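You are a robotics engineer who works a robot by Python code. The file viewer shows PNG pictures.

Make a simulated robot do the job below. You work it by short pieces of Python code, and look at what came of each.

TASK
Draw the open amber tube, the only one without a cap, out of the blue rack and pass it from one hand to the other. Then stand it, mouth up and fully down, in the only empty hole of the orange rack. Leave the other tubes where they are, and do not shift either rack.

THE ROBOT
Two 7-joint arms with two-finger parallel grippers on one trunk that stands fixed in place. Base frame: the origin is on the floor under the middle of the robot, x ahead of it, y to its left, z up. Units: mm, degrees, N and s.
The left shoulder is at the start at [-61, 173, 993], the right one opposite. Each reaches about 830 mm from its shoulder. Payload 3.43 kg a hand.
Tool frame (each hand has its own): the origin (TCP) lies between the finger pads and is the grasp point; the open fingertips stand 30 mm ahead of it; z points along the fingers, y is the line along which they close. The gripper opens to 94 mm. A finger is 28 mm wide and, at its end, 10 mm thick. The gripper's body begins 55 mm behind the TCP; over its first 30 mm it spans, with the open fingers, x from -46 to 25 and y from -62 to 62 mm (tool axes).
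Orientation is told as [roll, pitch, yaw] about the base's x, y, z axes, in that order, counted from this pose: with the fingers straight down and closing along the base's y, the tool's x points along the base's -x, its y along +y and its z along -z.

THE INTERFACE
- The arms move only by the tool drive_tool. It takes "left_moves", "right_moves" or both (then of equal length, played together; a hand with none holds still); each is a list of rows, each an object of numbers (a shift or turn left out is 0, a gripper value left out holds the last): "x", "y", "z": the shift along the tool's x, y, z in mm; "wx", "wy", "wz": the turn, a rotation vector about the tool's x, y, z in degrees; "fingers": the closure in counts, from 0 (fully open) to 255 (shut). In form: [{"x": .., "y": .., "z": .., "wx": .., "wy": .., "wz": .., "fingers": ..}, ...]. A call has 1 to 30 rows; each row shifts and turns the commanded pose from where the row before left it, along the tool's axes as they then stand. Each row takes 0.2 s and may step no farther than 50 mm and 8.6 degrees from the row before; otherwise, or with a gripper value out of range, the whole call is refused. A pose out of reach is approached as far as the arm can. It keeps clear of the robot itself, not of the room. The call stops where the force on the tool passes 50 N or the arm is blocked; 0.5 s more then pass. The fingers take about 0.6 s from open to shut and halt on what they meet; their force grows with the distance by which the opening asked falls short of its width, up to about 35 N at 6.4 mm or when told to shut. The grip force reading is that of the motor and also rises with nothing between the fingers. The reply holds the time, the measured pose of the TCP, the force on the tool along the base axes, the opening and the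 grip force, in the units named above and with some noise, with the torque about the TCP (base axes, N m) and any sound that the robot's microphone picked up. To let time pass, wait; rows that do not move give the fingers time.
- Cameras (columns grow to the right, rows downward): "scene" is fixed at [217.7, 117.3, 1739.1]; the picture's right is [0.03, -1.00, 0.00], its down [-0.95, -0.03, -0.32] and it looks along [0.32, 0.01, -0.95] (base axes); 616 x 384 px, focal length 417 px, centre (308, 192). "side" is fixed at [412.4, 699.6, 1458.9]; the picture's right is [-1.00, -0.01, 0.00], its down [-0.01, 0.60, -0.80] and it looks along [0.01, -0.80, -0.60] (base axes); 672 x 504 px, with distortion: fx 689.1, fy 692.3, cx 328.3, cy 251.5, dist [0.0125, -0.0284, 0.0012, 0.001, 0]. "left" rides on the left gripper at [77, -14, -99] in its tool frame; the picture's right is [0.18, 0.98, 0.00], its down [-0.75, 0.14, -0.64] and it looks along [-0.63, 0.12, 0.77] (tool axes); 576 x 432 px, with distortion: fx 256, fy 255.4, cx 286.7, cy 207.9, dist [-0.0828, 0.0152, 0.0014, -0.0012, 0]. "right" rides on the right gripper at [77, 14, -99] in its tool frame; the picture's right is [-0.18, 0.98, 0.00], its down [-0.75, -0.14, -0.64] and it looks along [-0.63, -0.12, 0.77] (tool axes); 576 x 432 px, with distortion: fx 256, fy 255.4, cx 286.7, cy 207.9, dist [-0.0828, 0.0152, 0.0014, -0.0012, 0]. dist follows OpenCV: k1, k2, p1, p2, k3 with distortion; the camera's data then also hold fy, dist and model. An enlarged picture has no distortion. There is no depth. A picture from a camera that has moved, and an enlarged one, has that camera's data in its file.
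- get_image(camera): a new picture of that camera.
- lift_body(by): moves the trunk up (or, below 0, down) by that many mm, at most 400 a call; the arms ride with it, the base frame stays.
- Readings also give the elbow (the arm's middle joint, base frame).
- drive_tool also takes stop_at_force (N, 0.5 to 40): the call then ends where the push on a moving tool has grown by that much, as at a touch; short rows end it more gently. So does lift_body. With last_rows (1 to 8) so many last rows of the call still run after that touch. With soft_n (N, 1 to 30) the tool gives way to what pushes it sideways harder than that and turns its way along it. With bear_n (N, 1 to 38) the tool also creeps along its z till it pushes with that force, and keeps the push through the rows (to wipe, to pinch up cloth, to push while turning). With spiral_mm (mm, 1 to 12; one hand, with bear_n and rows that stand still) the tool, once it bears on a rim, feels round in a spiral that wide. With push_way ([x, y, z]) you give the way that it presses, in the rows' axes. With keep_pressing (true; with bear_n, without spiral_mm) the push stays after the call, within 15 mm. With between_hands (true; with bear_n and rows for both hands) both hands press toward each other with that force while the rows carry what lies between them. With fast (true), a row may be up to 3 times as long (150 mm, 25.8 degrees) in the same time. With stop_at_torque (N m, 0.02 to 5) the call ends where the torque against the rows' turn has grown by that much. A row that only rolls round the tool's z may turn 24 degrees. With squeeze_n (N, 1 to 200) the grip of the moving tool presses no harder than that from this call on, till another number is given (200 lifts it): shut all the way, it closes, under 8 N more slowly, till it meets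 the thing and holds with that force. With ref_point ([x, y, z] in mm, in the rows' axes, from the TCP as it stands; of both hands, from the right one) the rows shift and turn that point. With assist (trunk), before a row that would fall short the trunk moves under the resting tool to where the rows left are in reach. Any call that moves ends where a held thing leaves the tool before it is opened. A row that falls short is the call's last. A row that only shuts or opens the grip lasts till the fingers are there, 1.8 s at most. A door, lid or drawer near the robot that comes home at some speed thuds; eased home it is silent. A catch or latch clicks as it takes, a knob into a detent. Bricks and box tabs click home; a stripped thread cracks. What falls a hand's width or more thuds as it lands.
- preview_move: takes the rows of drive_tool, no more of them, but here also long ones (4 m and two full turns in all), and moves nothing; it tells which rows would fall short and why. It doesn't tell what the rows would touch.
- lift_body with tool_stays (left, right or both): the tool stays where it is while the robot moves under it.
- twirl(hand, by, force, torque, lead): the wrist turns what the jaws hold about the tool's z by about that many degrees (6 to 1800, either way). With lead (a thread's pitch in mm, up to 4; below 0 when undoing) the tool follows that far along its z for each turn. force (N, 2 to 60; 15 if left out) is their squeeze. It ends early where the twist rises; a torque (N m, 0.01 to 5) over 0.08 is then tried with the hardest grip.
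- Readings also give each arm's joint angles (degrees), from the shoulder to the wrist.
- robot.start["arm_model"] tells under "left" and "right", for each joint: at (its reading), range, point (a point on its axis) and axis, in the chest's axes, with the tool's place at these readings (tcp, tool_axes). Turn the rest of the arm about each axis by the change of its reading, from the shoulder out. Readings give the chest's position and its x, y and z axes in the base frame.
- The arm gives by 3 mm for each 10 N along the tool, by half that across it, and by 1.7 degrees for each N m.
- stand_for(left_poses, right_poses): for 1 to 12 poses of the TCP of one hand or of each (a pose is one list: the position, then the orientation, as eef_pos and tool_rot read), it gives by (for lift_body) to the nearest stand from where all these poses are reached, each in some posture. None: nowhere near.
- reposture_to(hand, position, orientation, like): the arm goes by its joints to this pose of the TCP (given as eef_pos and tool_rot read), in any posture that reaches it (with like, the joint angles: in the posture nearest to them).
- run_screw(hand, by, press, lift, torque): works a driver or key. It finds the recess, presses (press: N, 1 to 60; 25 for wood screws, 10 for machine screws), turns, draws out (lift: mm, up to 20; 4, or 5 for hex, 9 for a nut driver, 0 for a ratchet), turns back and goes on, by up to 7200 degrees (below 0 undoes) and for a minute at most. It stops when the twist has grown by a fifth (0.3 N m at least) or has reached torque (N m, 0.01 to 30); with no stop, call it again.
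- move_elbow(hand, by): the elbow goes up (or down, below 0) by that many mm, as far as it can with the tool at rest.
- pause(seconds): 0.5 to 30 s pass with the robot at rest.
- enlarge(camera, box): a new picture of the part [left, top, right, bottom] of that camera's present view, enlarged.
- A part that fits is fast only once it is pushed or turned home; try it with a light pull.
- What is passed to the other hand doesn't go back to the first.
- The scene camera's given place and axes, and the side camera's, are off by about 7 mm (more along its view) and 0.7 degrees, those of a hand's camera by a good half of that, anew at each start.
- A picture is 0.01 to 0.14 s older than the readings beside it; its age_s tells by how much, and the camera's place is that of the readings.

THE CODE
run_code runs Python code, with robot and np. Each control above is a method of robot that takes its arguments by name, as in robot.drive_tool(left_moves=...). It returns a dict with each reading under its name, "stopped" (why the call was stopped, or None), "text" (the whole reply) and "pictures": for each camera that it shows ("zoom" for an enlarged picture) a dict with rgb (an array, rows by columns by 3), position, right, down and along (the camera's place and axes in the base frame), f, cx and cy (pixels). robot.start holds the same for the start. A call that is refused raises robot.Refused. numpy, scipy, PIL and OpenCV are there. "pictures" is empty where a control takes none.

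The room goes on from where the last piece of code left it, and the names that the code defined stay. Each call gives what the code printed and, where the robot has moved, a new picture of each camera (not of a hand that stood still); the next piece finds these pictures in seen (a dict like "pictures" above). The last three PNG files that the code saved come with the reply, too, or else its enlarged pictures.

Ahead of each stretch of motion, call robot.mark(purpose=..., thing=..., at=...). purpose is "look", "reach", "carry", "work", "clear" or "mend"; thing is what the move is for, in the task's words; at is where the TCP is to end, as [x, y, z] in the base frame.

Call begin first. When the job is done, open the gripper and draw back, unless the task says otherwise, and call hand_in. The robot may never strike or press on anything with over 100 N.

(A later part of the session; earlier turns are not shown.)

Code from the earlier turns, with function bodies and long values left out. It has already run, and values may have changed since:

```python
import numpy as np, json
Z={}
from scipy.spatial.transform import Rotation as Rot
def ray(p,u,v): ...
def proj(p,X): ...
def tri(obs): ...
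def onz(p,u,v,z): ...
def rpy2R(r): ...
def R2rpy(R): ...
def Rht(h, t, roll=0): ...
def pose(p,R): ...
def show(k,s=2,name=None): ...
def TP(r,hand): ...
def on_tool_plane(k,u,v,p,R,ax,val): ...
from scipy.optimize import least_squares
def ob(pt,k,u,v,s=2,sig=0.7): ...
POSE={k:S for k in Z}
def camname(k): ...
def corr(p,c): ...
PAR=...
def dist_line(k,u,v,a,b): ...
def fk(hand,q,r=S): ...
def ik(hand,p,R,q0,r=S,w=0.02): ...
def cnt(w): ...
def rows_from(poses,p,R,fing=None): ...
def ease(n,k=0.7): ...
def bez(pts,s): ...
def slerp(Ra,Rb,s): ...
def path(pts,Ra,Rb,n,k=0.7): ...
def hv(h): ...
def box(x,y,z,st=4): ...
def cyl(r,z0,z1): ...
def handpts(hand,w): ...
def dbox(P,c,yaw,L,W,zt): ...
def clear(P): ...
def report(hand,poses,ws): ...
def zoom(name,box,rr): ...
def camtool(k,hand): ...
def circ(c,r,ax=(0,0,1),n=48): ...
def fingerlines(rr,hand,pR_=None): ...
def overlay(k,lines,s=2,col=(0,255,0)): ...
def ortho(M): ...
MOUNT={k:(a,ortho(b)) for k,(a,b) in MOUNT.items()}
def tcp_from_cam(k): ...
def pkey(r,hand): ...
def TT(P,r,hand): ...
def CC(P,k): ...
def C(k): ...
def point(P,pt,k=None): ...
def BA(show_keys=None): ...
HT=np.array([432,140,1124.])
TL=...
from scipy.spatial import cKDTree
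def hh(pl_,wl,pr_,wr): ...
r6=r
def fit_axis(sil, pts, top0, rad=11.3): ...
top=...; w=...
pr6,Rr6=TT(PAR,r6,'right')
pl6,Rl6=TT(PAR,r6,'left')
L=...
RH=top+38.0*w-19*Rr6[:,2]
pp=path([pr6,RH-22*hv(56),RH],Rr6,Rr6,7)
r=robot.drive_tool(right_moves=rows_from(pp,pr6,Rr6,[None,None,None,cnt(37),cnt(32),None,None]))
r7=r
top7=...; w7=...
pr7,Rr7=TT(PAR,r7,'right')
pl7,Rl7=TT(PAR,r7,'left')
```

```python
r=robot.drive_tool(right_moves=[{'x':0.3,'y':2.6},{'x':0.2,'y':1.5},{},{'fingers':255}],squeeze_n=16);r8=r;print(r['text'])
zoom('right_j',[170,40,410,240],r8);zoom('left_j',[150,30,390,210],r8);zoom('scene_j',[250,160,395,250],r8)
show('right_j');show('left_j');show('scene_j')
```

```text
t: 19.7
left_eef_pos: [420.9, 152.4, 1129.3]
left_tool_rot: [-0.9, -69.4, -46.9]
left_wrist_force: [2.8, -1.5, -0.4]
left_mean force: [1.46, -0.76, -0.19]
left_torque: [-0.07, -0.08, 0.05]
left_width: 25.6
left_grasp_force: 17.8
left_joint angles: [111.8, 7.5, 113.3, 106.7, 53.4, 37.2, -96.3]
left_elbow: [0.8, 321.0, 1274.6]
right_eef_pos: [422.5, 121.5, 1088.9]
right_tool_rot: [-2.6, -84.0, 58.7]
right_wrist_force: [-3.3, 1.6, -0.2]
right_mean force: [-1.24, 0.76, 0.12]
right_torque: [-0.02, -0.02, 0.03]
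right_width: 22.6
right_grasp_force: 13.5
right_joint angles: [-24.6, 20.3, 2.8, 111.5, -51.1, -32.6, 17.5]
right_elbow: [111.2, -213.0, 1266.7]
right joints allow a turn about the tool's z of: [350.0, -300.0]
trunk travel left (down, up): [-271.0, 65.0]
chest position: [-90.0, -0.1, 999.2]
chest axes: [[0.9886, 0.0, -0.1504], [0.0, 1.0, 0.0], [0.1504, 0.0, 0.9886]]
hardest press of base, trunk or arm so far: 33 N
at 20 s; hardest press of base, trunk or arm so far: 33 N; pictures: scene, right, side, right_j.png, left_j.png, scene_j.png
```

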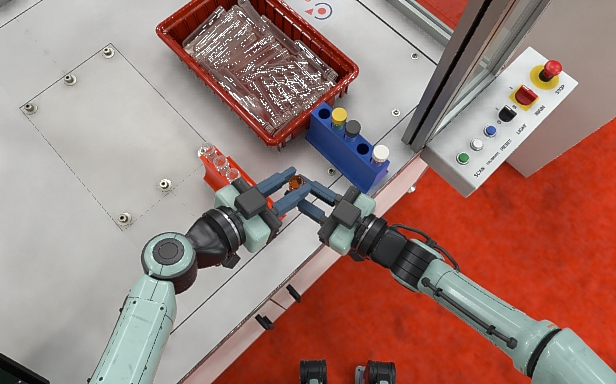

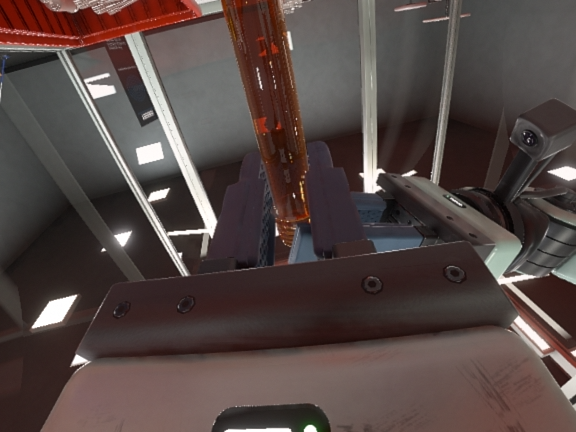

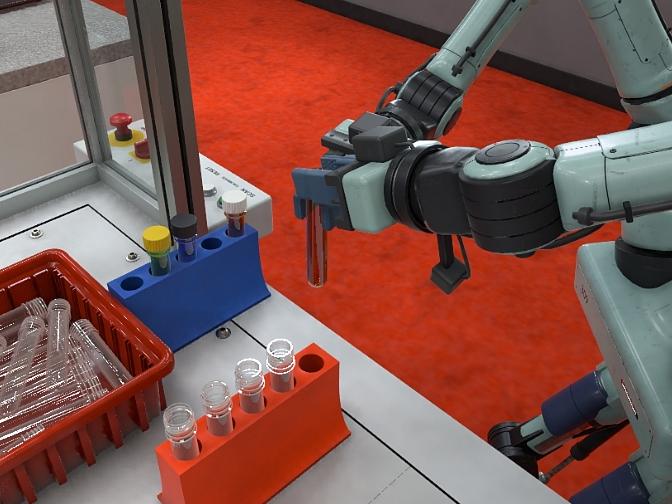

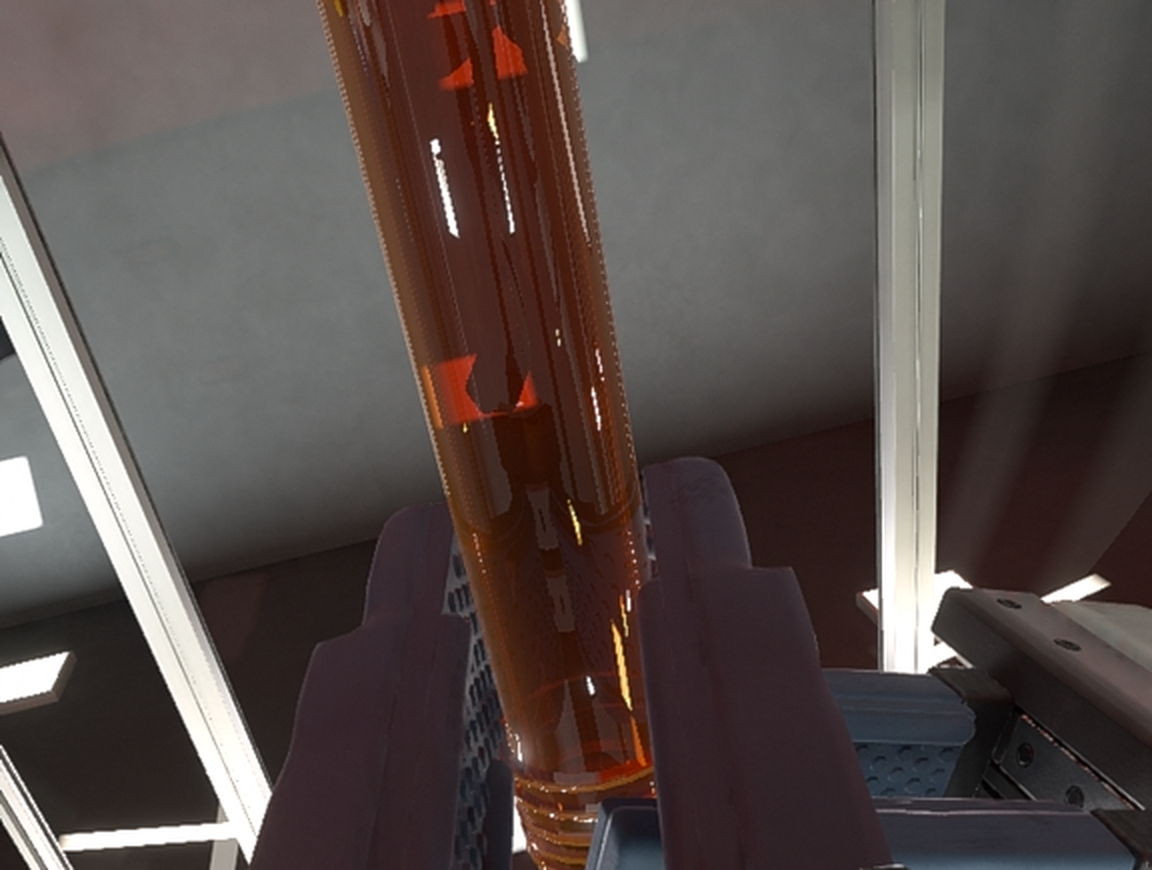

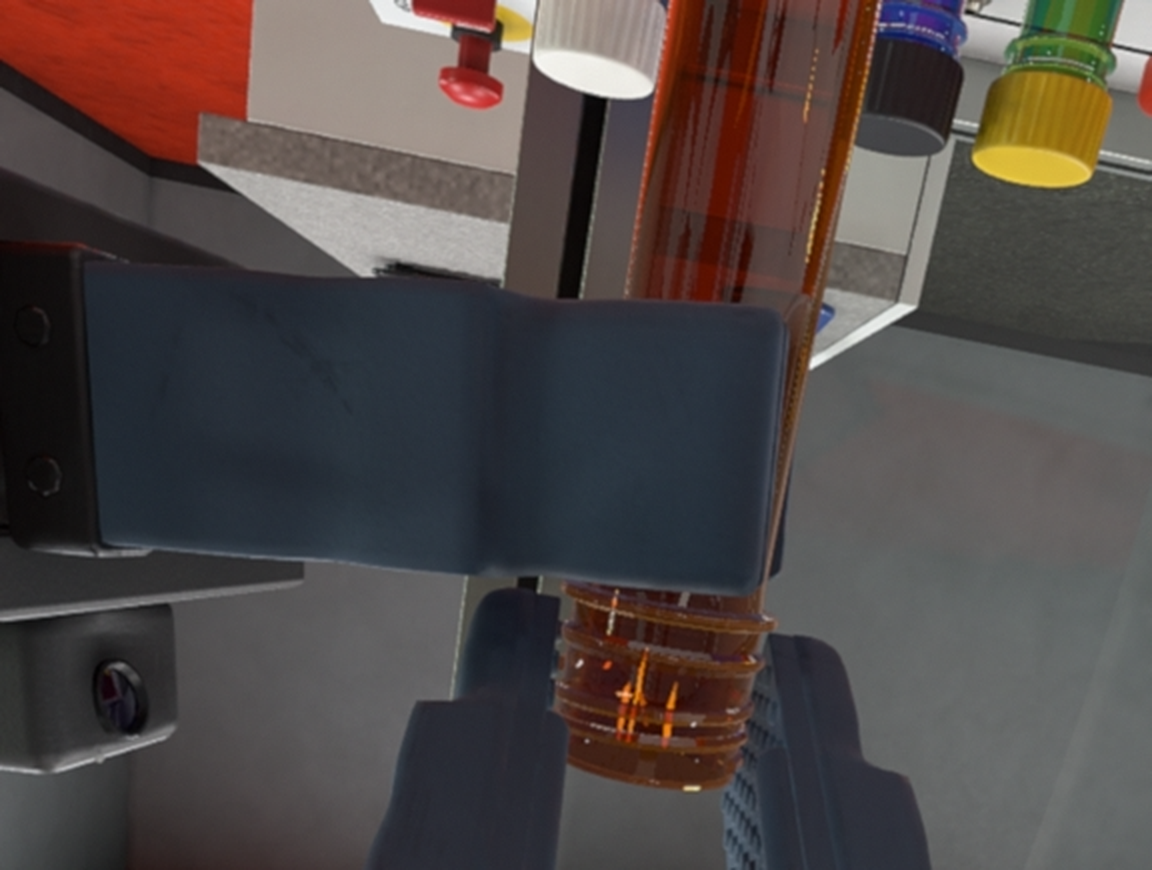

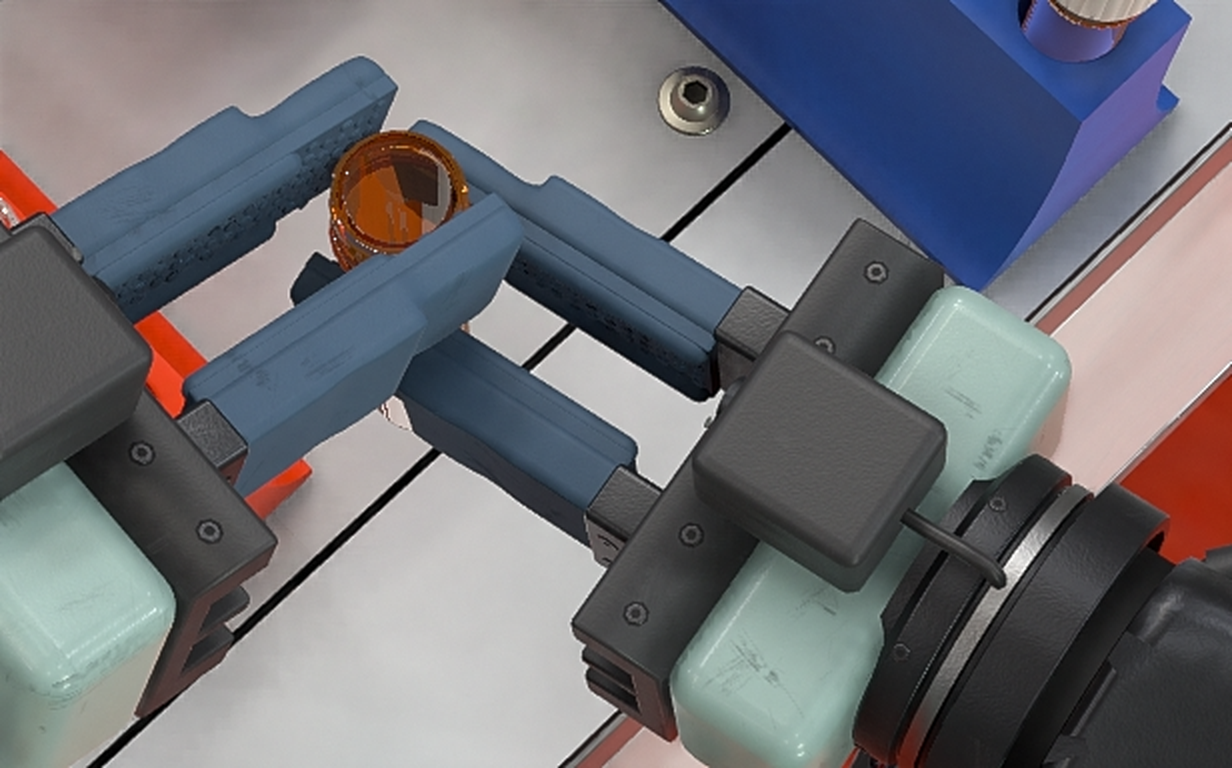

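```python
OH=point(PAR,('O','h',-2,0));print(OH)
pl8,Rl8=pl7.copy(),Rl7.copy()
pr8,Rr8=pr7+Rr7@[0.5,4.1,0],Rr7.copy()
gp=np.array([0,0,18.6]);GD=38.6    # grip point in the right tool, and its depth under the mouth
RL_end=Rht(-20,84);W0=pl8-205*Rl8[:,2];W1=np.array([305,268,1352.])
n=16
pl=[]
for s in ease(n,0.6):
    R=slerp(Rl8,RL_end,s);W=bez([W0,W0+[6,-10,120],W1],s);pl.append((W+205*R[:,2],R))
OVER=OH+[0,0,8+137-GD]-Rr8@gp
k0=6
pr=[(pr8,Rr8)]*k0+path([pr8,OVER+[0,-8,22],OVER],Rr8,Rr8,n-k0,0.85)
q=np.array(r8['left_joint angles']);offl=pl8-fk('left',q,r8)[0]
for i in range(n):
    q,e=ik('left',pl[i][0]-offl,pl[i][1],q,r8)
    tp=pr[i][0]+Rr8@gp+[0,0,GD];T=cKDTree(TL*[1.2,1.2,1]+tp);P=np.concatenate(list(handpts('left',44).values()))@pl[i][1].T+pl[i][0]
    print(pl[i][0],q,round(e,2),fk('left',q,r8)[2][3],round(float(T.query(P)[0].min())),min(list(hh(pl[i],44,pr[i],22.6).values())+[99]))
report('left',pl,44);report('right',pr,23)
rl=rows_from(pl,pl8,Rl8);rr_=rows_from(pr,pr8,Rr8)
print(robot.preview_move(left_moves=rl,right_moves=rr_)['text'])
# what the cameras will see of the hole
Pl=np.concatenate(list(handpts('left',44).values()))@pl[-1][1].T+pl[-1][0]
for k in('scene0','side0'):
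    o=C(k)['position']
    for X in(OH,OH+[0,0,145]):
        d=(X-o)/np.linalg.norm(X-o);v=Pl-o;print(k,np.linalg.norm(v-np.outer(v@d,d),axis=1).min().round())
a,M=MOUNT['left'];cam=dict(Z['left0']);cam['position']=pl[-1][0]+RL_end@a;cam['right'],cam['down'],cam['along']=(RL_end@M).T
print(proj(cam,[OH,OH+[0,0,47],OH+[0,0,145]]))
```

```text
[438.  211.1 949.3]
[ 419.3  156.  1130.2] [114.    7.3 115.9 105.5  48.7  37.2 -90.8] 0.0 [   1.8  317.7 1278.4] 6 3.4
[ 419.1  159.9 1131.4] [116.7   7.2 119.3 104.2  42.4  37.2 -83.4] 0.0 [   0.3  316.3 1279.5] 3 3.0
[ 418.2  164.9 1132.7] [119.6   7.1 123.1 102.4  34.8  38.  -74.6] 0.0 [  -1.   314.3 1280.7] 0 3.4
[ 416.3  171.1 1133.8] [122.5   6.9 126.8 100.4  26.6  39.7 -65.2] 0.0 [  -1.9  312.  1282. ] 1 4.2
[ 413.2  178.3 1134.9] [124.9   6.6 130.1  98.2  18.5  42.5 -55.9] 0.0 [  -2.3  309.6 1283.2] 1 4.7
[ 408.6  186.4 1135.8] [126.7   6.3 132.9  95.9  11.   46.3 -47.5] 0.0 [  -2.   307.1 1284.3] 5 11.3
[ 402.5  195.3 1136.6] [127.9   5.9 135.   93.5   4.5  50.9 -40.2] 0.0 [  -1.1  304.5 1285.4] 12 17.3
[ 394.9  204.5 1137.4] [128.7   5.4 136.6  91.1  -0.9  56.1 -34.1] 0.0 [   0.3  301.8 1286.3] 19 22.0
[ 386.2  214.  1138.4] [129.    4.9 137.7  88.8  -5.5  61.5 -29.1] 0.0 [   2.2  299.1 1287.1] 27 26.6
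[ 376.5  223.2 1139.5] [129.    4.3 138.4  86.7  -9.3  67.  -25. ] 0.0 [   4.2  296.4 1287.8] 36 31.5
[ 366.3  232.  1140.8] [129.    3.7 138.9  84.8 -12.4  72.2 -21.8] 0.0 [   6.4  293.7 1288.4] 47 36.9
[ 356.2  240.  1142.3] [129.    3.2 139.3  83.2 -14.9  77.1 -19.3] 0.0 [   8.4  291.2 1289. ] 59 35.2
[ 346.4  247.  1143.9] [129.    2.6 139.6  81.9 -17.   81.5 -17.3] 0.0 [  10.2  288.9 1289.4] 70 37.2
[ 337.7  252.9 1145.5] [129.    2.2 139.8  80.9 -18.7  85.2 -15.7] 0.0 [  11.8  286.9 1289.8] 81 42.8
[ 330.5  257.5 1147. ] [129.    1.9 140.   80.1 -20.   88.1 -14.6] 0.0 [  13.1  285.4 1290.1] 90 49.5
[ 325.1  260.7 1148.1] [129.    1.6 140.1  79.6 -20.9  90.2 -13.8] 0.0 [  13.9  284.3 1290.3] 97 54.9
{}
{}
every row is in reach
scene0 43.0
scene0 49.0
side0 103.0
side0 77.0
[[267.  161.9]
 [264.2 184.1]
 [256.1 249.3]]
at 20 s; hardest press of base, trunk or arm so far: 33 N; pictures: scene, side
```

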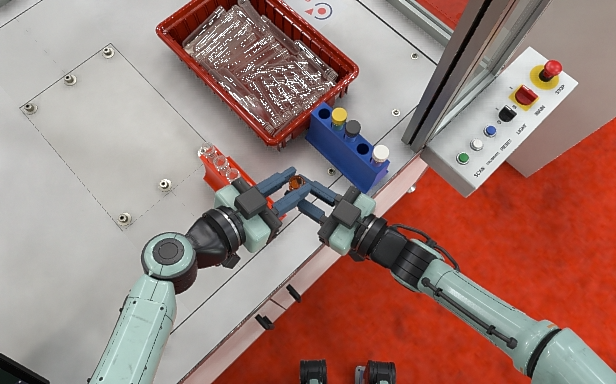

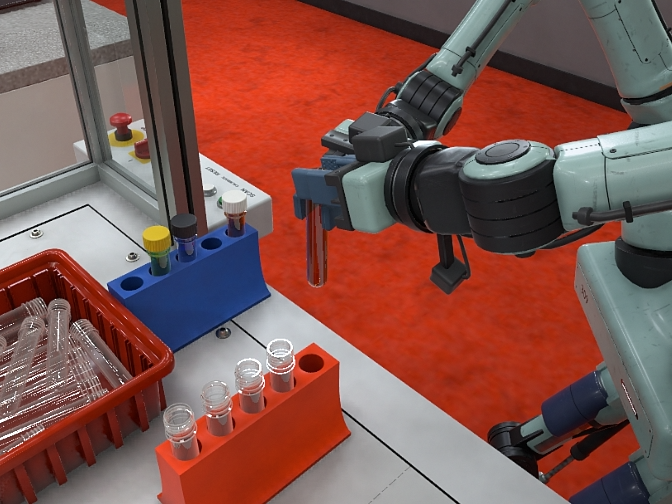

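```python
LEND=W1+205*RL_end[:,2]+[0,4,0]
E=Rht(-48,21).T@Rl8
pl=[]
for s in ease(n,0.6):
    R=Rht(-48+28*s,21+63*s)@slerp(E,np.eye(3),s)
    pl.append((bez([pl8,pl8-32*hv(-48)+[0,0,42],LEND+[35,-32,12],LEND],s),R))
q=np.array(r8['left_joint angles'])
for i in range(n):
    q,e=ik('left',pl[i][0]-offl,pl[i][1],q,r8)
    tp=pr[i][0]+Rr8@gp+[0,0,GD];T=cKDTree(TL*[1.2,1.2,1]+tp);P=np.concatenate(list(handpts('left',44).values()))@pl[i][1].T+pl[i][0]
    print(pl[i][0],q,round(e,2),fk('left',q,r8)[2][3],fk('left',q,r8)[2][5],round(float(T.query(P)[0].min())),min(list(hh(pl[i],44,pr[i],22.6).values())+[99]))
print(hh((pl8,Rl8),44,(pr8,Rr8),22.6),hh((pl8,Rl8),38,(pr8,Rr8),22.6))
rl=rows_from(pl,pl8,Rl8);rr_=rows_from(pr,pr8,Rr8)
print(robot.preview_move(left_moves=rl,right_moves=rr_)['text'])
```

```text
[ 417.1  155.8 1133.1] [115.    8.3 118.  105.8  46.7  36.2 -89.3] 0.0 [  -1.6  321.6 1277.1] [ 290.2  293.4 1214.6] 8 5.0
[ 414.1  159.3 1137.9] [119.3   9.1 124.  104.8  38.2  35.6 -80.3] 0.01 [  -7.   322.9 1277.5] [ 287.   291.3 1228.6] 7 8.0
[ 410.   164.2 1143.1] [123.9   9.7 130.3 103.3  28.6  36.2 -69.9] 0.01 [ -12.4  322.5 1278.7] [ 283.5  288.7 1244.7] 8 12.2
[ 405.1  170.4 1148.1] [128.3  10.1 136.3 101.6  18.9  38.3 -59.3] 0.01 [ -17.   320.9 1280.3] [ 280.1  285.8 1262. ] 13 16.2
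[ 399.2  177.9 1152.4] [129.   10.7 139.1  99.5   8.6  41.6 -48.4] 0.0 [ -20.   321.8 1280.2] [ 277.3  282.9 1279.3] 19 22.6
[ 392.5  186.5 1155.7] [129.   11.  141.1  97.3  -0.   46.2 -39.3] 0.0 [ -21.2  321.8 1280.4] [ 275.3  280.  1295.8] 27 31.8
[ 385.1  195.9 1157.9] [129.   10.8 142.6  94.9  -6.6  51.7 -32.2] 0.0 [ -20.7  320.3 1281.1] [ 274.5  277.3 1310.7] 34 40.2
[ 377.3  206.  1158.9] [129.   10.3 143.6  92.4 -11.4  57.6 -26.9] 0.0 [ -18.8  317.7 1282.2] [ 275.   275.  1323.5] 40 45.9
[ 369.1  216.1 1158.9] [129.    9.4 144.2  90.1 -14.8  63.4 -23.1] 0.0 [ -15.7  314.1 1283.5] [ 276.9  273.1 1334. ] 47 48.9
[ 361.   226.1 1158. ] [129.    8.4 144.2  87.8 -17.2  69.  -20.2] 0.0 [ -11.7  309.9 1284.9] [ 280.   271.7 1342.1] 55 45.5
[ 353.1  235.4 1156.5] [129.    7.2 143.8  85.8 -18.8  74.2 -18.2] 0.0 [  -7.1  305.2 1286.2] [ 284.2  270.7 1347.8] 64 43.6
[ 345.6  243.8 1154.6] [129.    5.9 143.1  83.9 -19.9  78.7 -16.7] 0.0 [  -2.3  300.4 1287.4] [ 289.   270.3 1351.5] 72 43.6
[ 338.9  251.1 1152.7] [129.    4.7 142.2  82.4 -20.5  82.7 -15.8] 0.0 [   2.6  295.8 1288.4] [ 294.   270.2 1353.6] 80 46.0
[ 333.1  257.  1150.8] [129.    3.5 141.2  81.1 -20.8  85.9 -15.1] 0.0 [   7.   291.4 1289.2] [ 298.9  270.3 1354.4] 87 50.1
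[ 328.5  261.6 1149.3] [129.    2.5 140.3  80.1 -20.9  88.5 -14.7] 0.0 [  10.9  287.7 1289.7] [ 303.1  270.5 1354.5] 93 54.5
[ 325.1  264.7 1148.1] [129.    1.7 139.5  79.4 -20.9  90.3 -14.5] 0.0 [  13.8  284.9 1290.1] [ 306.3  270.8 1354.2] 98 57.8
{('fing', 'fing'): 3.3, ('fing', 'body'): 37.4, ('body', 'fing'): 61.7, ('body', 'body'): 48.6} {('fing', 'fing'): 3.8, ('fing', 'body'): 40.3, ('body', 'fing'): 61.7, ('body', 'body'): 48.6}
every row is in reach
at 20 s; hardest press of base, trunk or arm so far: 33 N; pictures: scene, side
```

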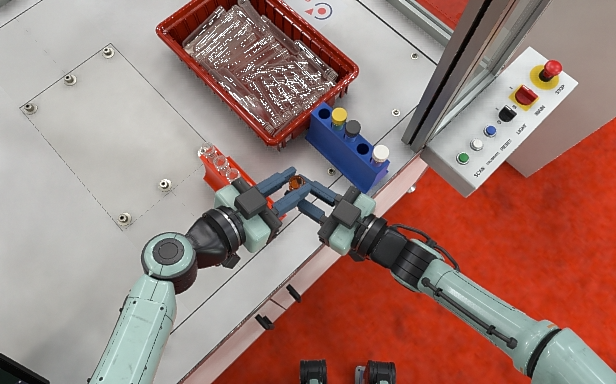

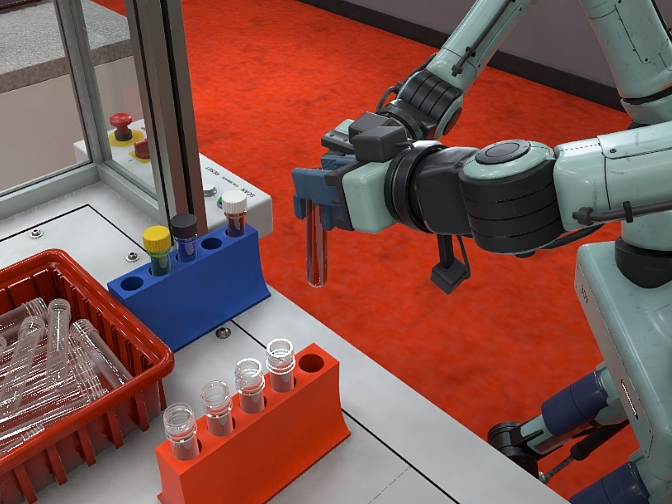

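```python
W1=np.array([303,274,1352.])
pl=[]
for s in ease(n,0.6):
    R=Rht(-48+26*s**2.5,21+63*s)@slerp(E,np.eye(3),s)
    W=bez([W0,W0+[0,-3,135],W1],s);pl.append((W+205*R[:,2],R))
q=np.array(r8['left_joint angles'])
for i in range(n):
    q,e=ik('left',pl[i][0]-offl,pl[i][1],q,r8)
    tp=pr[i][0]+Rr8@gp+[0,0,GD];T=cKDTree(TL*[1.2,1.2,1]+tp);P=np.concatenate(list(handpts('left',42).values()))@pl[i][1].T+pl[i][0]
    print(pl[i][0],q,round(e,2),fk('left',q,r8)[2][3],fk('left',q,r8)[2][5],round(float(T.query(P)[0].min())),min(list(hh(pl[i],42,pr[i],22.6).values())+[99]))
rl=rows_from(pl,pl8,Rl8);rr_=rows_from(pr,pr8,Rr8)
print(max(np.linalg.norm([r['wx'],r['wy'],r['wz']]) for r in rl))
print(robot.preview_move(left_moves=rl,right_moves=rr_)['text'])
```

```text
[ 417.5  155.2 1131. ] [114.    7.5 116.1 105.5  48.1  37.7 -91. ] 0.0 [   1.2  318.7 1278.1] [ 292.7  294.8 1212.6] 8 3.3
[ 414.9  158.  1133.3] [116.7   7.7 119.7 104.   41.4  38.5 -84.3] 0.0 [  -1.   318.1 1278.8] [ 292.8  294.5 1223.9] 8 3.4
[ 411.5  162.  1135.7] [119.5   7.7 123.5 102.1  33.8  40.1 -76.8] 0.0 [  -2.9  317.  1279.7] [ 292.9  294.  1237.3] 8 4.8
[ 407.4  167.3 1138. ] [122.1   7.7 127.1 100.   26.   42.7 -69.1] 0.0 [  -4.4  315.4 1280.8] [ 293.1  293.3 1252. ] 9 6.1
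[ 402.7  174.1 1140.2] [124.2   7.5 130.2  97.6  18.5  46.1 -61.9] 0.0 [  -5.1  313.4 1282. ] [ 293.5  292.3 1267.1] 13 11.3
[ 397.4  182.5 1142. ] [125.9   7.2 132.8  95.1  11.7  50.2 -55.3] 0.0 [  -5.1  311.  1283.1] [ 294.   291.1 1282. ] 17 20.5
[ 391.5  192.2 1143.4] [127.1   6.8 134.8  92.5   5.6  54.7 -49.5] 0.0 [  -4.2  308.4 1284.2] [ 294.7  289.7 1296.2] 24 27.5
[ 385.   203.  1144.6] [128.    6.3 136.5  90.1   0.1  59.5 -44.4] 0.0 [  -2.7  305.4 1285.3] [ 295.6  288.  1309.2] 32 32.7
[ 377.9  214.4 1145.4] [128.6   5.7 137.7  87.8  -4.6  64.4 -39.8] 0.0 [  -0.7  302.3 1286.3] [ 296.6  286.1 1320.5] 39 37.1
[ 370.1  225.8 1146. ] [129.    5.  138.6  85.7  -8.7  69.3 -35.5] 0.0 [   1.5  299.3 1287.1] [ 297.7  284.  1330.1] 45 42.5
[ 361.7  236.5 1146.5] [129.    4.4 138.9  84.  -12.3  73.9 -31.5] 0.0 [   3.8  296.5 1287.8] [ 299.   281.8 1337.9] 54 40.6
[ 352.8  246.  1147. ] [129.    3.8 139.2  82.5 -15.2  78.3 -27.8] 0.0 [   6.   293.9 1288.4] [ 300.2  279.6 1343.9] 64 41.4
[ 344.   253.7 1147.3] [129.    3.3 139.4  81.4 -17.5  82.2 -24.3] 0.0 [   8.   291.6 1288.9] [ 301.5  277.5 1348.2] 75 45.2
[ 335.6  259.6 1147.6] [129.    2.8 139.5  80.6 -19.2  85.6 -21.1] 0.0 [   9.6  289.6 1289.3] [ 302.6  275.6 1351.2] 86 50.7
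[ 328.4  263.6 1147.9] [129.    2.5 139.6  80.1 -20.3  88.4 -18.4] 0.0 [  10.9  288.1 1289.6] [ 303.5  274.  1353.1] 95 56.3
[ 322.9  266.  1148.1] [129.    2.2 139.7  79.7 -21.   90.4 -16.4] 0.0 [  11.9  287.  1289.8] [ 304.3  272.8 1354.2] 101 60.6
5.600454356567867
every row is in reach
at 20 s; hardest press of base, trunk or arm so far: 33 N; pictures: scene, side
```

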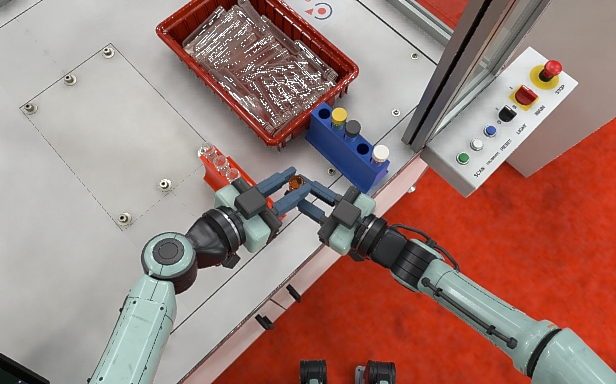

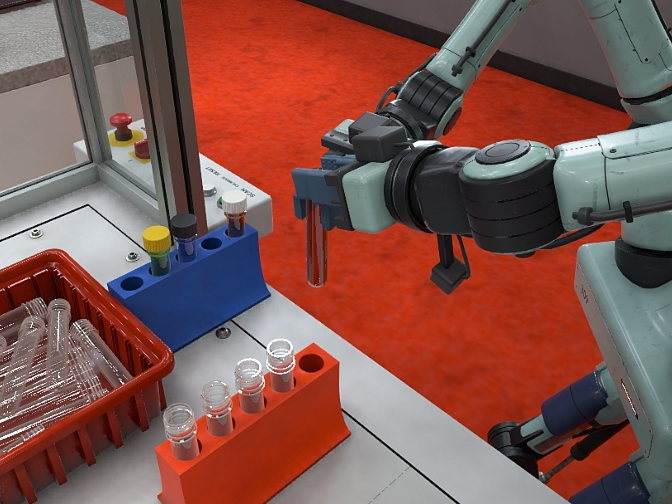

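```python
ss=ease(n,0.6)
pl=[(p+np.array([0,0,7*min(1,s/0.13)*(1-s)]),R) for (p,R),s in zip(pl,ss)]
k0=7
pr=[(pr8,Rr8)]*k0+path([pr8,OVER+[0,-8,22],OVER],Rr8,Rr8,11,0.85)
pl2=pl+[pl[-1]]*(len(pr)-len(pl))
rl=rows_from(pl2,pl8,Rl8);rr_=rows_from(pr,pr8,Rr8)
pv=robot.preview_move(left_moves=rl,right_moves=rr_)['text'];print(pv)
assert pv.startswith('every row')
robot.mark(purpose='clear',thing='open amber tube, now in the right hand',at=[float(v) for v in pl[-1][0]])
r=robot.drive_tool(left_moves=[{'fingers':cnt(42)}]);print(r['left_width'],r['right_width'],r['right_grasp_force'],r['stopped'])
assert r['left_width']>38 and 20<r['right_width']<24
robot.mark(purpose='carry',thing='open amber tube, to the empty hole of the orange rack',at=[float(v) for v in OVER])
r=robot.drive_tool(left_moves=rl,right_moves=rr_);r9=r;print(r['text']);print(OVER,pl[-1][0])
zoom('side_k',[210,230,420,388],r9);zoom('scene_k',[215,170,318,234],r9);zoom('left_k',[180,125,360,260],r9)
show('side_k');show('scene_k');show('left_k')
```

```text
every row is in reach
41.4 22.6 14.3 None
t: 24.4
left_eef_pos: [322.5, 266.1, 1147.3]
left_tool_rot: [0.3, -6.2, -21.8]
left_wrist_force: [0.5, 0.1, 0.6]
left_torque: [0.04, 0.0, 0.01]
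left_width: 41.4
left_grasp_force: 0.1
left_joint angles: [106.7, 4.1, 120.0, 80.5, -23.7, 90.5, -14.0]
left_elbow: [9.0, 297.2, 1286.5]
right_eef_pos: [426.1, 194.5, 1057.2]
right_tool_rot: [-2.7, -84.0, 58.6]
right_wrist_force: [-0.2, -0.4, 0.1]
right_torque: [0.0, 0.01, 0.0]
right_width: 22.6
right_grasp_force: 13.6
right_joint angles: [-32.5, 31.4, 1.1, 105.5, -36.1, -33.5, 5.3]
right_elbow: [144.0, -161.6, 1242.4]
left joints allow a turn about the tool's z of: [180.0, -180.0]
right joints allow a turn about the tool's z of: [340.0, -260.0]
trunk travel left (down, up): [-271.0, 65.0]
chest position: [-89.9, -0.1, 999.6]
chest axes: [[0.9887, 0.0, -0.1501], [0.0, 1.0, 0.0], [0.1501, 0.0, 0.9887]]
hardest press of base, trunk or arm so far: 33 N
[ 427.5  195.8 1057.7] [ 322.9  266.  1148.1]
at 24 s; hardest press of base, trunk or arm so far: 33 N; pictures: scene, right, left, side, side_k.png, scene_k.png, left_k.png
```

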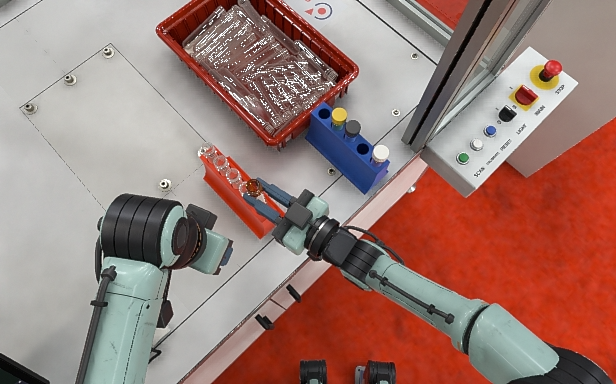

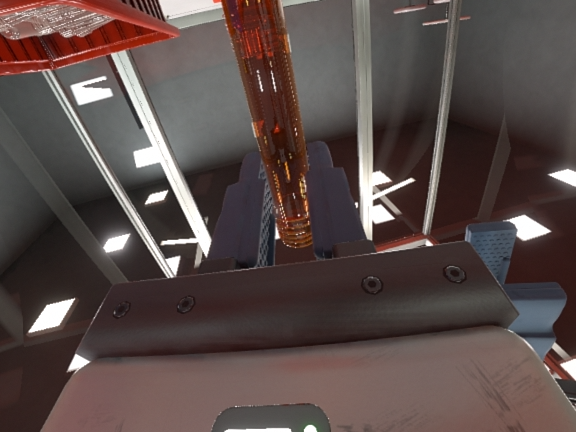

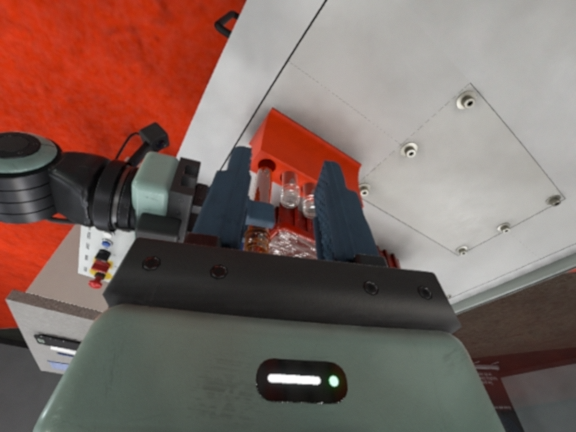

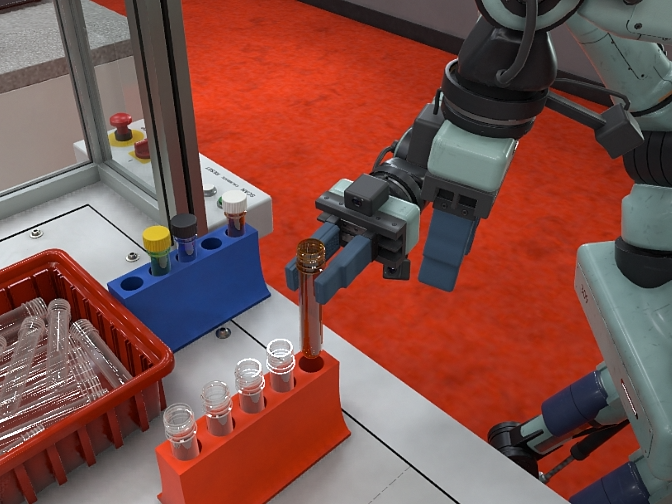

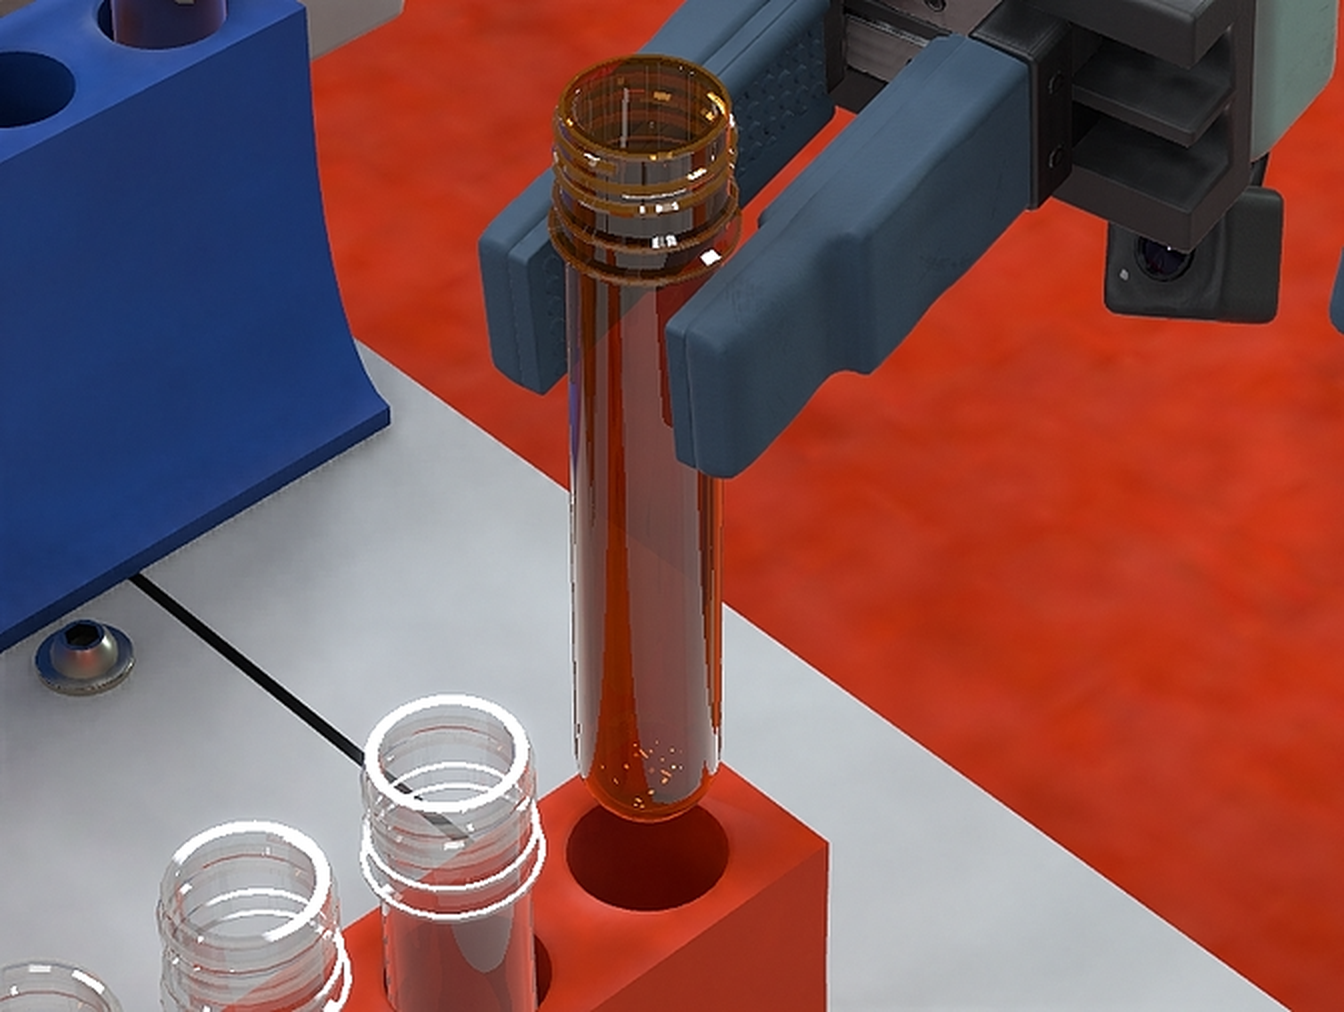

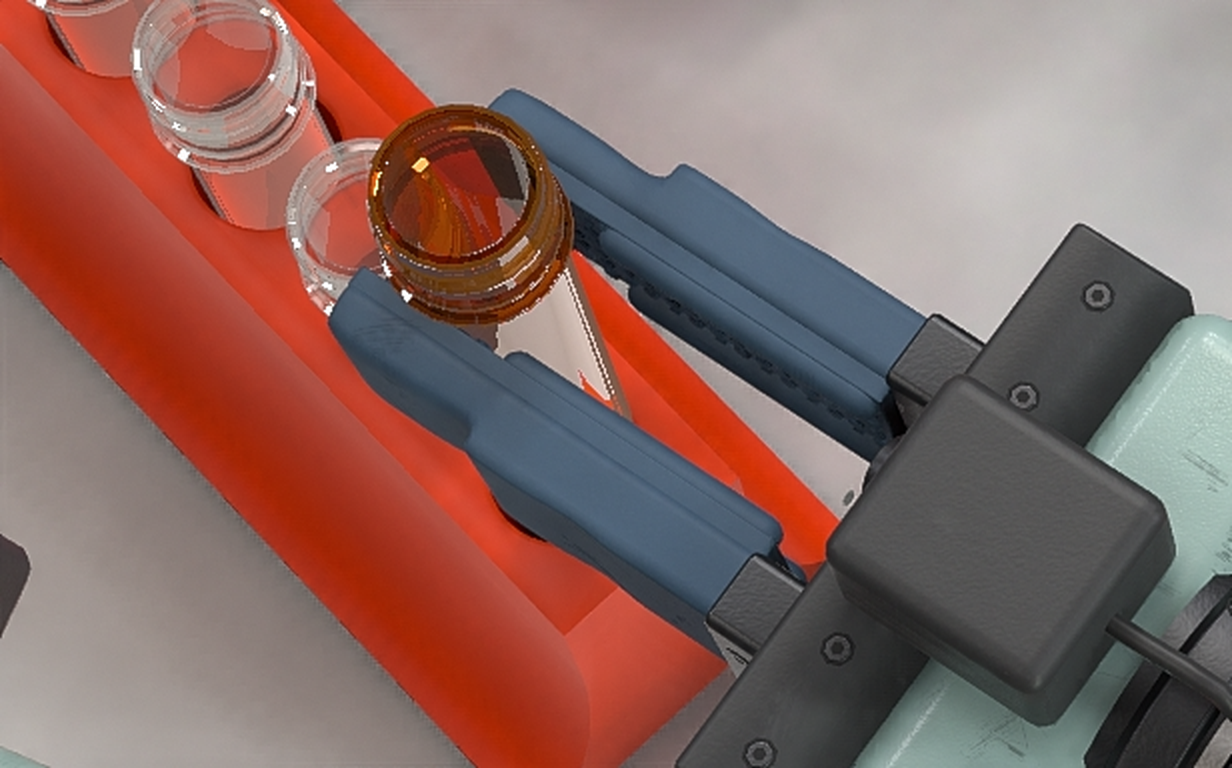

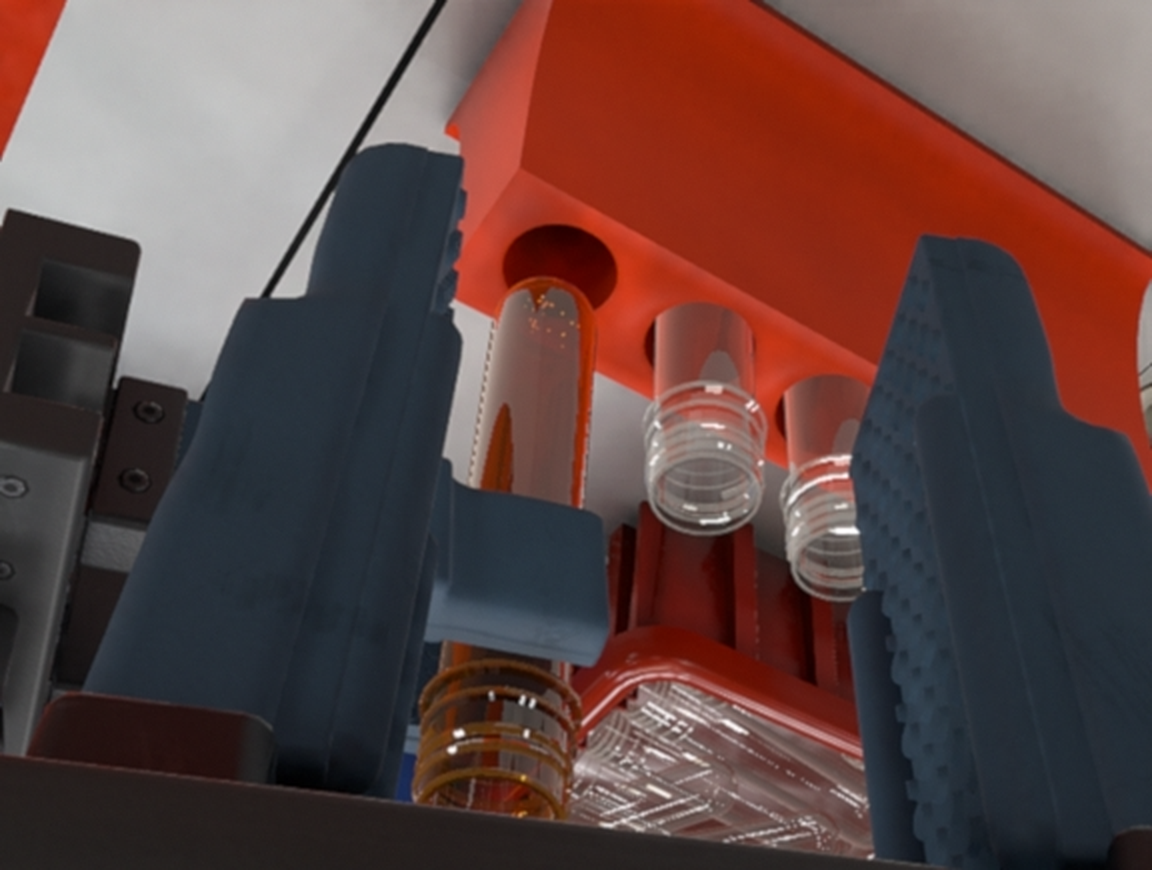

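```python
Z['left_9']=seen['left'];POSE['left_9']=r9
ob(('O','h',-2,0),'left_k',560,270,2,1);ob(('O','t',-1,1),'left_k',520,167,2,1);ob(('O','f',-1,-1),'left_k',445,130,2,1);ob('tube4','left_k',704,490,2,2);ob(('left','c',1,1),'left_k',921,235,2,1)
ob('cornerA','left_9',471,83,1,.7);ob('cornerB','left_9',564.5,199,1,.7)
ob(('O','h',-2,0),'side_k',647.5,853,2,1);ob(('O','t',-1,1),'side_k',829,842)
ob(('right','c',-1,1),'side_k',666,326,2,1);ob(('right','c',1,1),'side_k',677,460,2,1);ob(('right','c',1,-1),'side_k',542,394,2,1);ob(('right','c',-1,-1),'side_k',527,262,2,1.5)
ob(('right','c',-1,1),'scene_k',361,267,2,1)
for j,(u,v) in zip((-2,-1,1,2),[(1098,295),(1023,397),(837,649),(760,753)]): ob(('right','s',-1,j),'scene_k',u,v)
BA()
OH=point(PAR,('O','h',-2,0))
top9,w9=fit_axis([('side_k',568,410),('side_k',572,600),('side_k',575,745),('side_k',724,490),('side_k',723,620),('side_k',722,745),('scene_k',577,262),('scene_k',632,412),
 ('left_k',492,335),('left_k',469,480),('left_k',597,340),('left_k',585,500)],
 [('side_k',645,108,0),('scene_k',458,187,0),('side_k',648.5,750,126),('left_k',545,329,126)],OH+[0,0,145])
pr9,Rr9=TT(PAR,r9,'right')
with np.printoptions(precision=2):
    print('OH',OH,'top off',top9-OH,'tip off',top9+126*w9-OH,'grip',Rr9.T@(top9+38.6*w9-pr9),pr9)
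    print('lowest finger corner',min((pr9+Rr9@[14,y,30])[2] for y in(-21,21)))
```

```text
rms 0.6752382943294527
  out ('tube4', 'left_o', 243.5, 316.5, 1) [-1.12  3.13]
  out (('left', 'm', 0, 1), 'side_g', 294.5, 483.5, 1.5) [ 0.28 -3.01]
  out (('left', 'c', 1, -1), 'left_p', 234.0, 325.0, 1.5) [2.46 1.49]
  out (('right', 'c', 1, -1), 'left_h', 240.5, 147.5, 2) [-2.64  0.43]
scene [ 5.61 -1.82 -3.12 -0.51 -0.17  0.61] +- [0.97 0.87 1.54 0.06 0.07 0.08]
side [-3.07  1.74 -4.81  0.    0.1  -0.46] +- [1.11 0.87 1.55 0.06 0.08 0.06]
left [ 1.13 -0.77 -8.57  0.25 -0.1   0.08] +- [0.23 0.35 0.41 0.1  0.09 0.07]
right [-1.38 -0.75  4.47 -0.04  0.27  0.13] +- [0.54 0.55 0.48 0.19 0.2  0.12]
O [491.34 264.79  44.91] +- [0.51 0.55 0.1 ]
B [597.56  37.12  44.91] +- [0.6  0.56 0.11]
dim [948.93 851.41  96.94  19.31  39.13  37.78   4.25] +- [0.61 0.86 0.22 0.08 0.15 0.11 0.45]
fin [13.55  0.89 29.88] +- [0.07 0.08 0.36]
amber [652.31  91.45 996.36] +- [0.67 0.57 0.58]
yellow [622.04  61.45 999.49] +- [0.63 0.56 0.58]
hd [1.36] +- [0.16]
scr [ 24.62  21.48  39.19 -63.94] +- [0.23 0.09 0.11 0.39]
d_left_298_208_1149 [ 1.26 -0.47 -0.04 -0.01  0.05 -0.04] +- [0.59 0.54 0.57 0.1  0.12 0.11]
d_right_353_-86_1118 [ 0.95 -0.38 -0.19  0.13 -0.04 -0.03] +- [0.65 0.74 0.63 0.18 0.19 0.15]
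d_left_628_114_1033 [-0.05 -0.89  0.68  0.03 -0.38  0.06] +- [0.6  0.55 0.49 0.12 0.14 0.11]
d_right_392_86_1089 [-0.13  1.66 -0.82  0.03 -0.07  0.06] +- [0.43 0.51 0.48 0.18 0.2  0.15]
d_left_421_153_1129 [-1.27  0.49  0.37  0.12  0.06  0.05] +- [0.41 0.49 0.45 0.13 0.12 0.13]
d_right_426_120_1091 [-0.43  0.39 -1.05 -0.02  0.01 -0.09] +- [0.46 0.49 0.69 0.23 0.23 0.15]
d_left_420_153_1129 [-1.46  0.61  0.1   0.11 -0.    0.07] +- [0.48 0.49 0.65 0.19 0.16 0.15]
d_left_322_266_1147 [ 0.22 -0.8  -0.15 -0.15 -0.   -0.07] +- [0.77 0.72 0.78 0.14 0.16 0.14]
d_right_426_194_1057 [ 0.45 -0.2   1.02 -0.02 -0.01  0.08] +- [0.42 0.51 0.52 0.21 0.19 0.13]
top [ 437.24  210.16 1094.13] lean deg [ 0.19 -0.27] r 11.466991545267298 res [-0.   -0.03 -0.05  0.11  0.12  0.12  0.31  0.2  -0.36 -0.26 -0.1   0.12  0.11 -0.11  0.16 -0.06  0.09 -0.01  0.08  0.04 -0.03 -0.12  0.1  -0.12  0.17]
OH [437.83 211.44 948.93] top off [ -0.59  -1.28 145.2 ] tip off [-0.17 -1.88 19.2 ] grip [ 0.68 -0.18 19.22] [ 426.55  194.3  1058.22]
lowest finger corner 1041.0409062061378
at 24 s; hardest press of base, trunk or arm so far: 33 N; pictures: none, as the robot has not moved
```

```python
dR=Rot.from_rotvec(np.cross(w9,[0,0,-1])*0.8).as_matrix()
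Rin=dR@Rr9
mid=top9+80*w9
AL=np.r_[OH[:2],mid[2]]+dR@(pr9-mid)
print(AL-pr9)
zs=[3,7,12,17,22,27,32]
pp=[(pr9+(AL-pr9)*min(1,z/7)-[0,0,z],slerp(Rr9,Rin,min(1,z/7))) for z in zs]
robot.mark(purpose='carry',thing='open amber tube, into the empty hole of the orange rack',at=[float(v) for v in AL-[0,0,90]])
r=robot.drive_tool(right_moves=rows_from(pp,pr9,Rr9),stop_at_force=4);r10=r;print(r['text'])
zoom('side_l',[210,250,420,408],r10);zoom('scene_l',[215,170,318,234],r10);zoom('left_l',[180,125,360,260],r10)
show('side_l');show('scene_l');show('left_l')
```

```text
[ 0.4  1.5 -0. ]
t: 26.3
left_eef_pos: [322.6, 266.0, 1147.3]
left_tool_rot: [0.3, -6.2, -21.8]
left_wrist_force: [-0.4, -0.3, 0.6]
left_torque: [-0.01, 0.0, -0.01]
left_width: 41.4
left_grasp_force: 0.1
left_joint angles: [106.7, 4.1, 120.0, 80.5, -23.7, 90.5, -14.0]
left_elbow: [9.0, 297.2, 1286.5]
right_eef_pos: [427.8, 194.3, 1025.7]
right_tool_rot: [4.1, -84.2, 51.9]
right_wrist_force: [0.0, -0.5, -0.1]
right_torque: [0.04, -0.02, 0.02]
right_width: 22.6
right_grasp_force: 13.7
right_joint angles: [-31.4, 34.8, 0.6, 106.5, -35.1, -38.0, 3.4]
right_elbow: [158.9, -153.2, 1230.0]
right joints allow a turn about the tool's z of: [340.0, -250.0]
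trunk travel left (down, up): [-271.0, 65.0]
chest position: [-89.9, -0.1, 999.6]
chest axes: [[0.9887, 0.0, -0.1502], [0.0, 1.0, 0.0], [0.1502, 0.0, 0.9887]]
hardest press of base, trunk or arm so far: 33 N
at 26 s; hardest press of base, trunk or arm so far: 33 N; pictures: scene, right, side, side_l.png, scene_l.png, left_l.png
```

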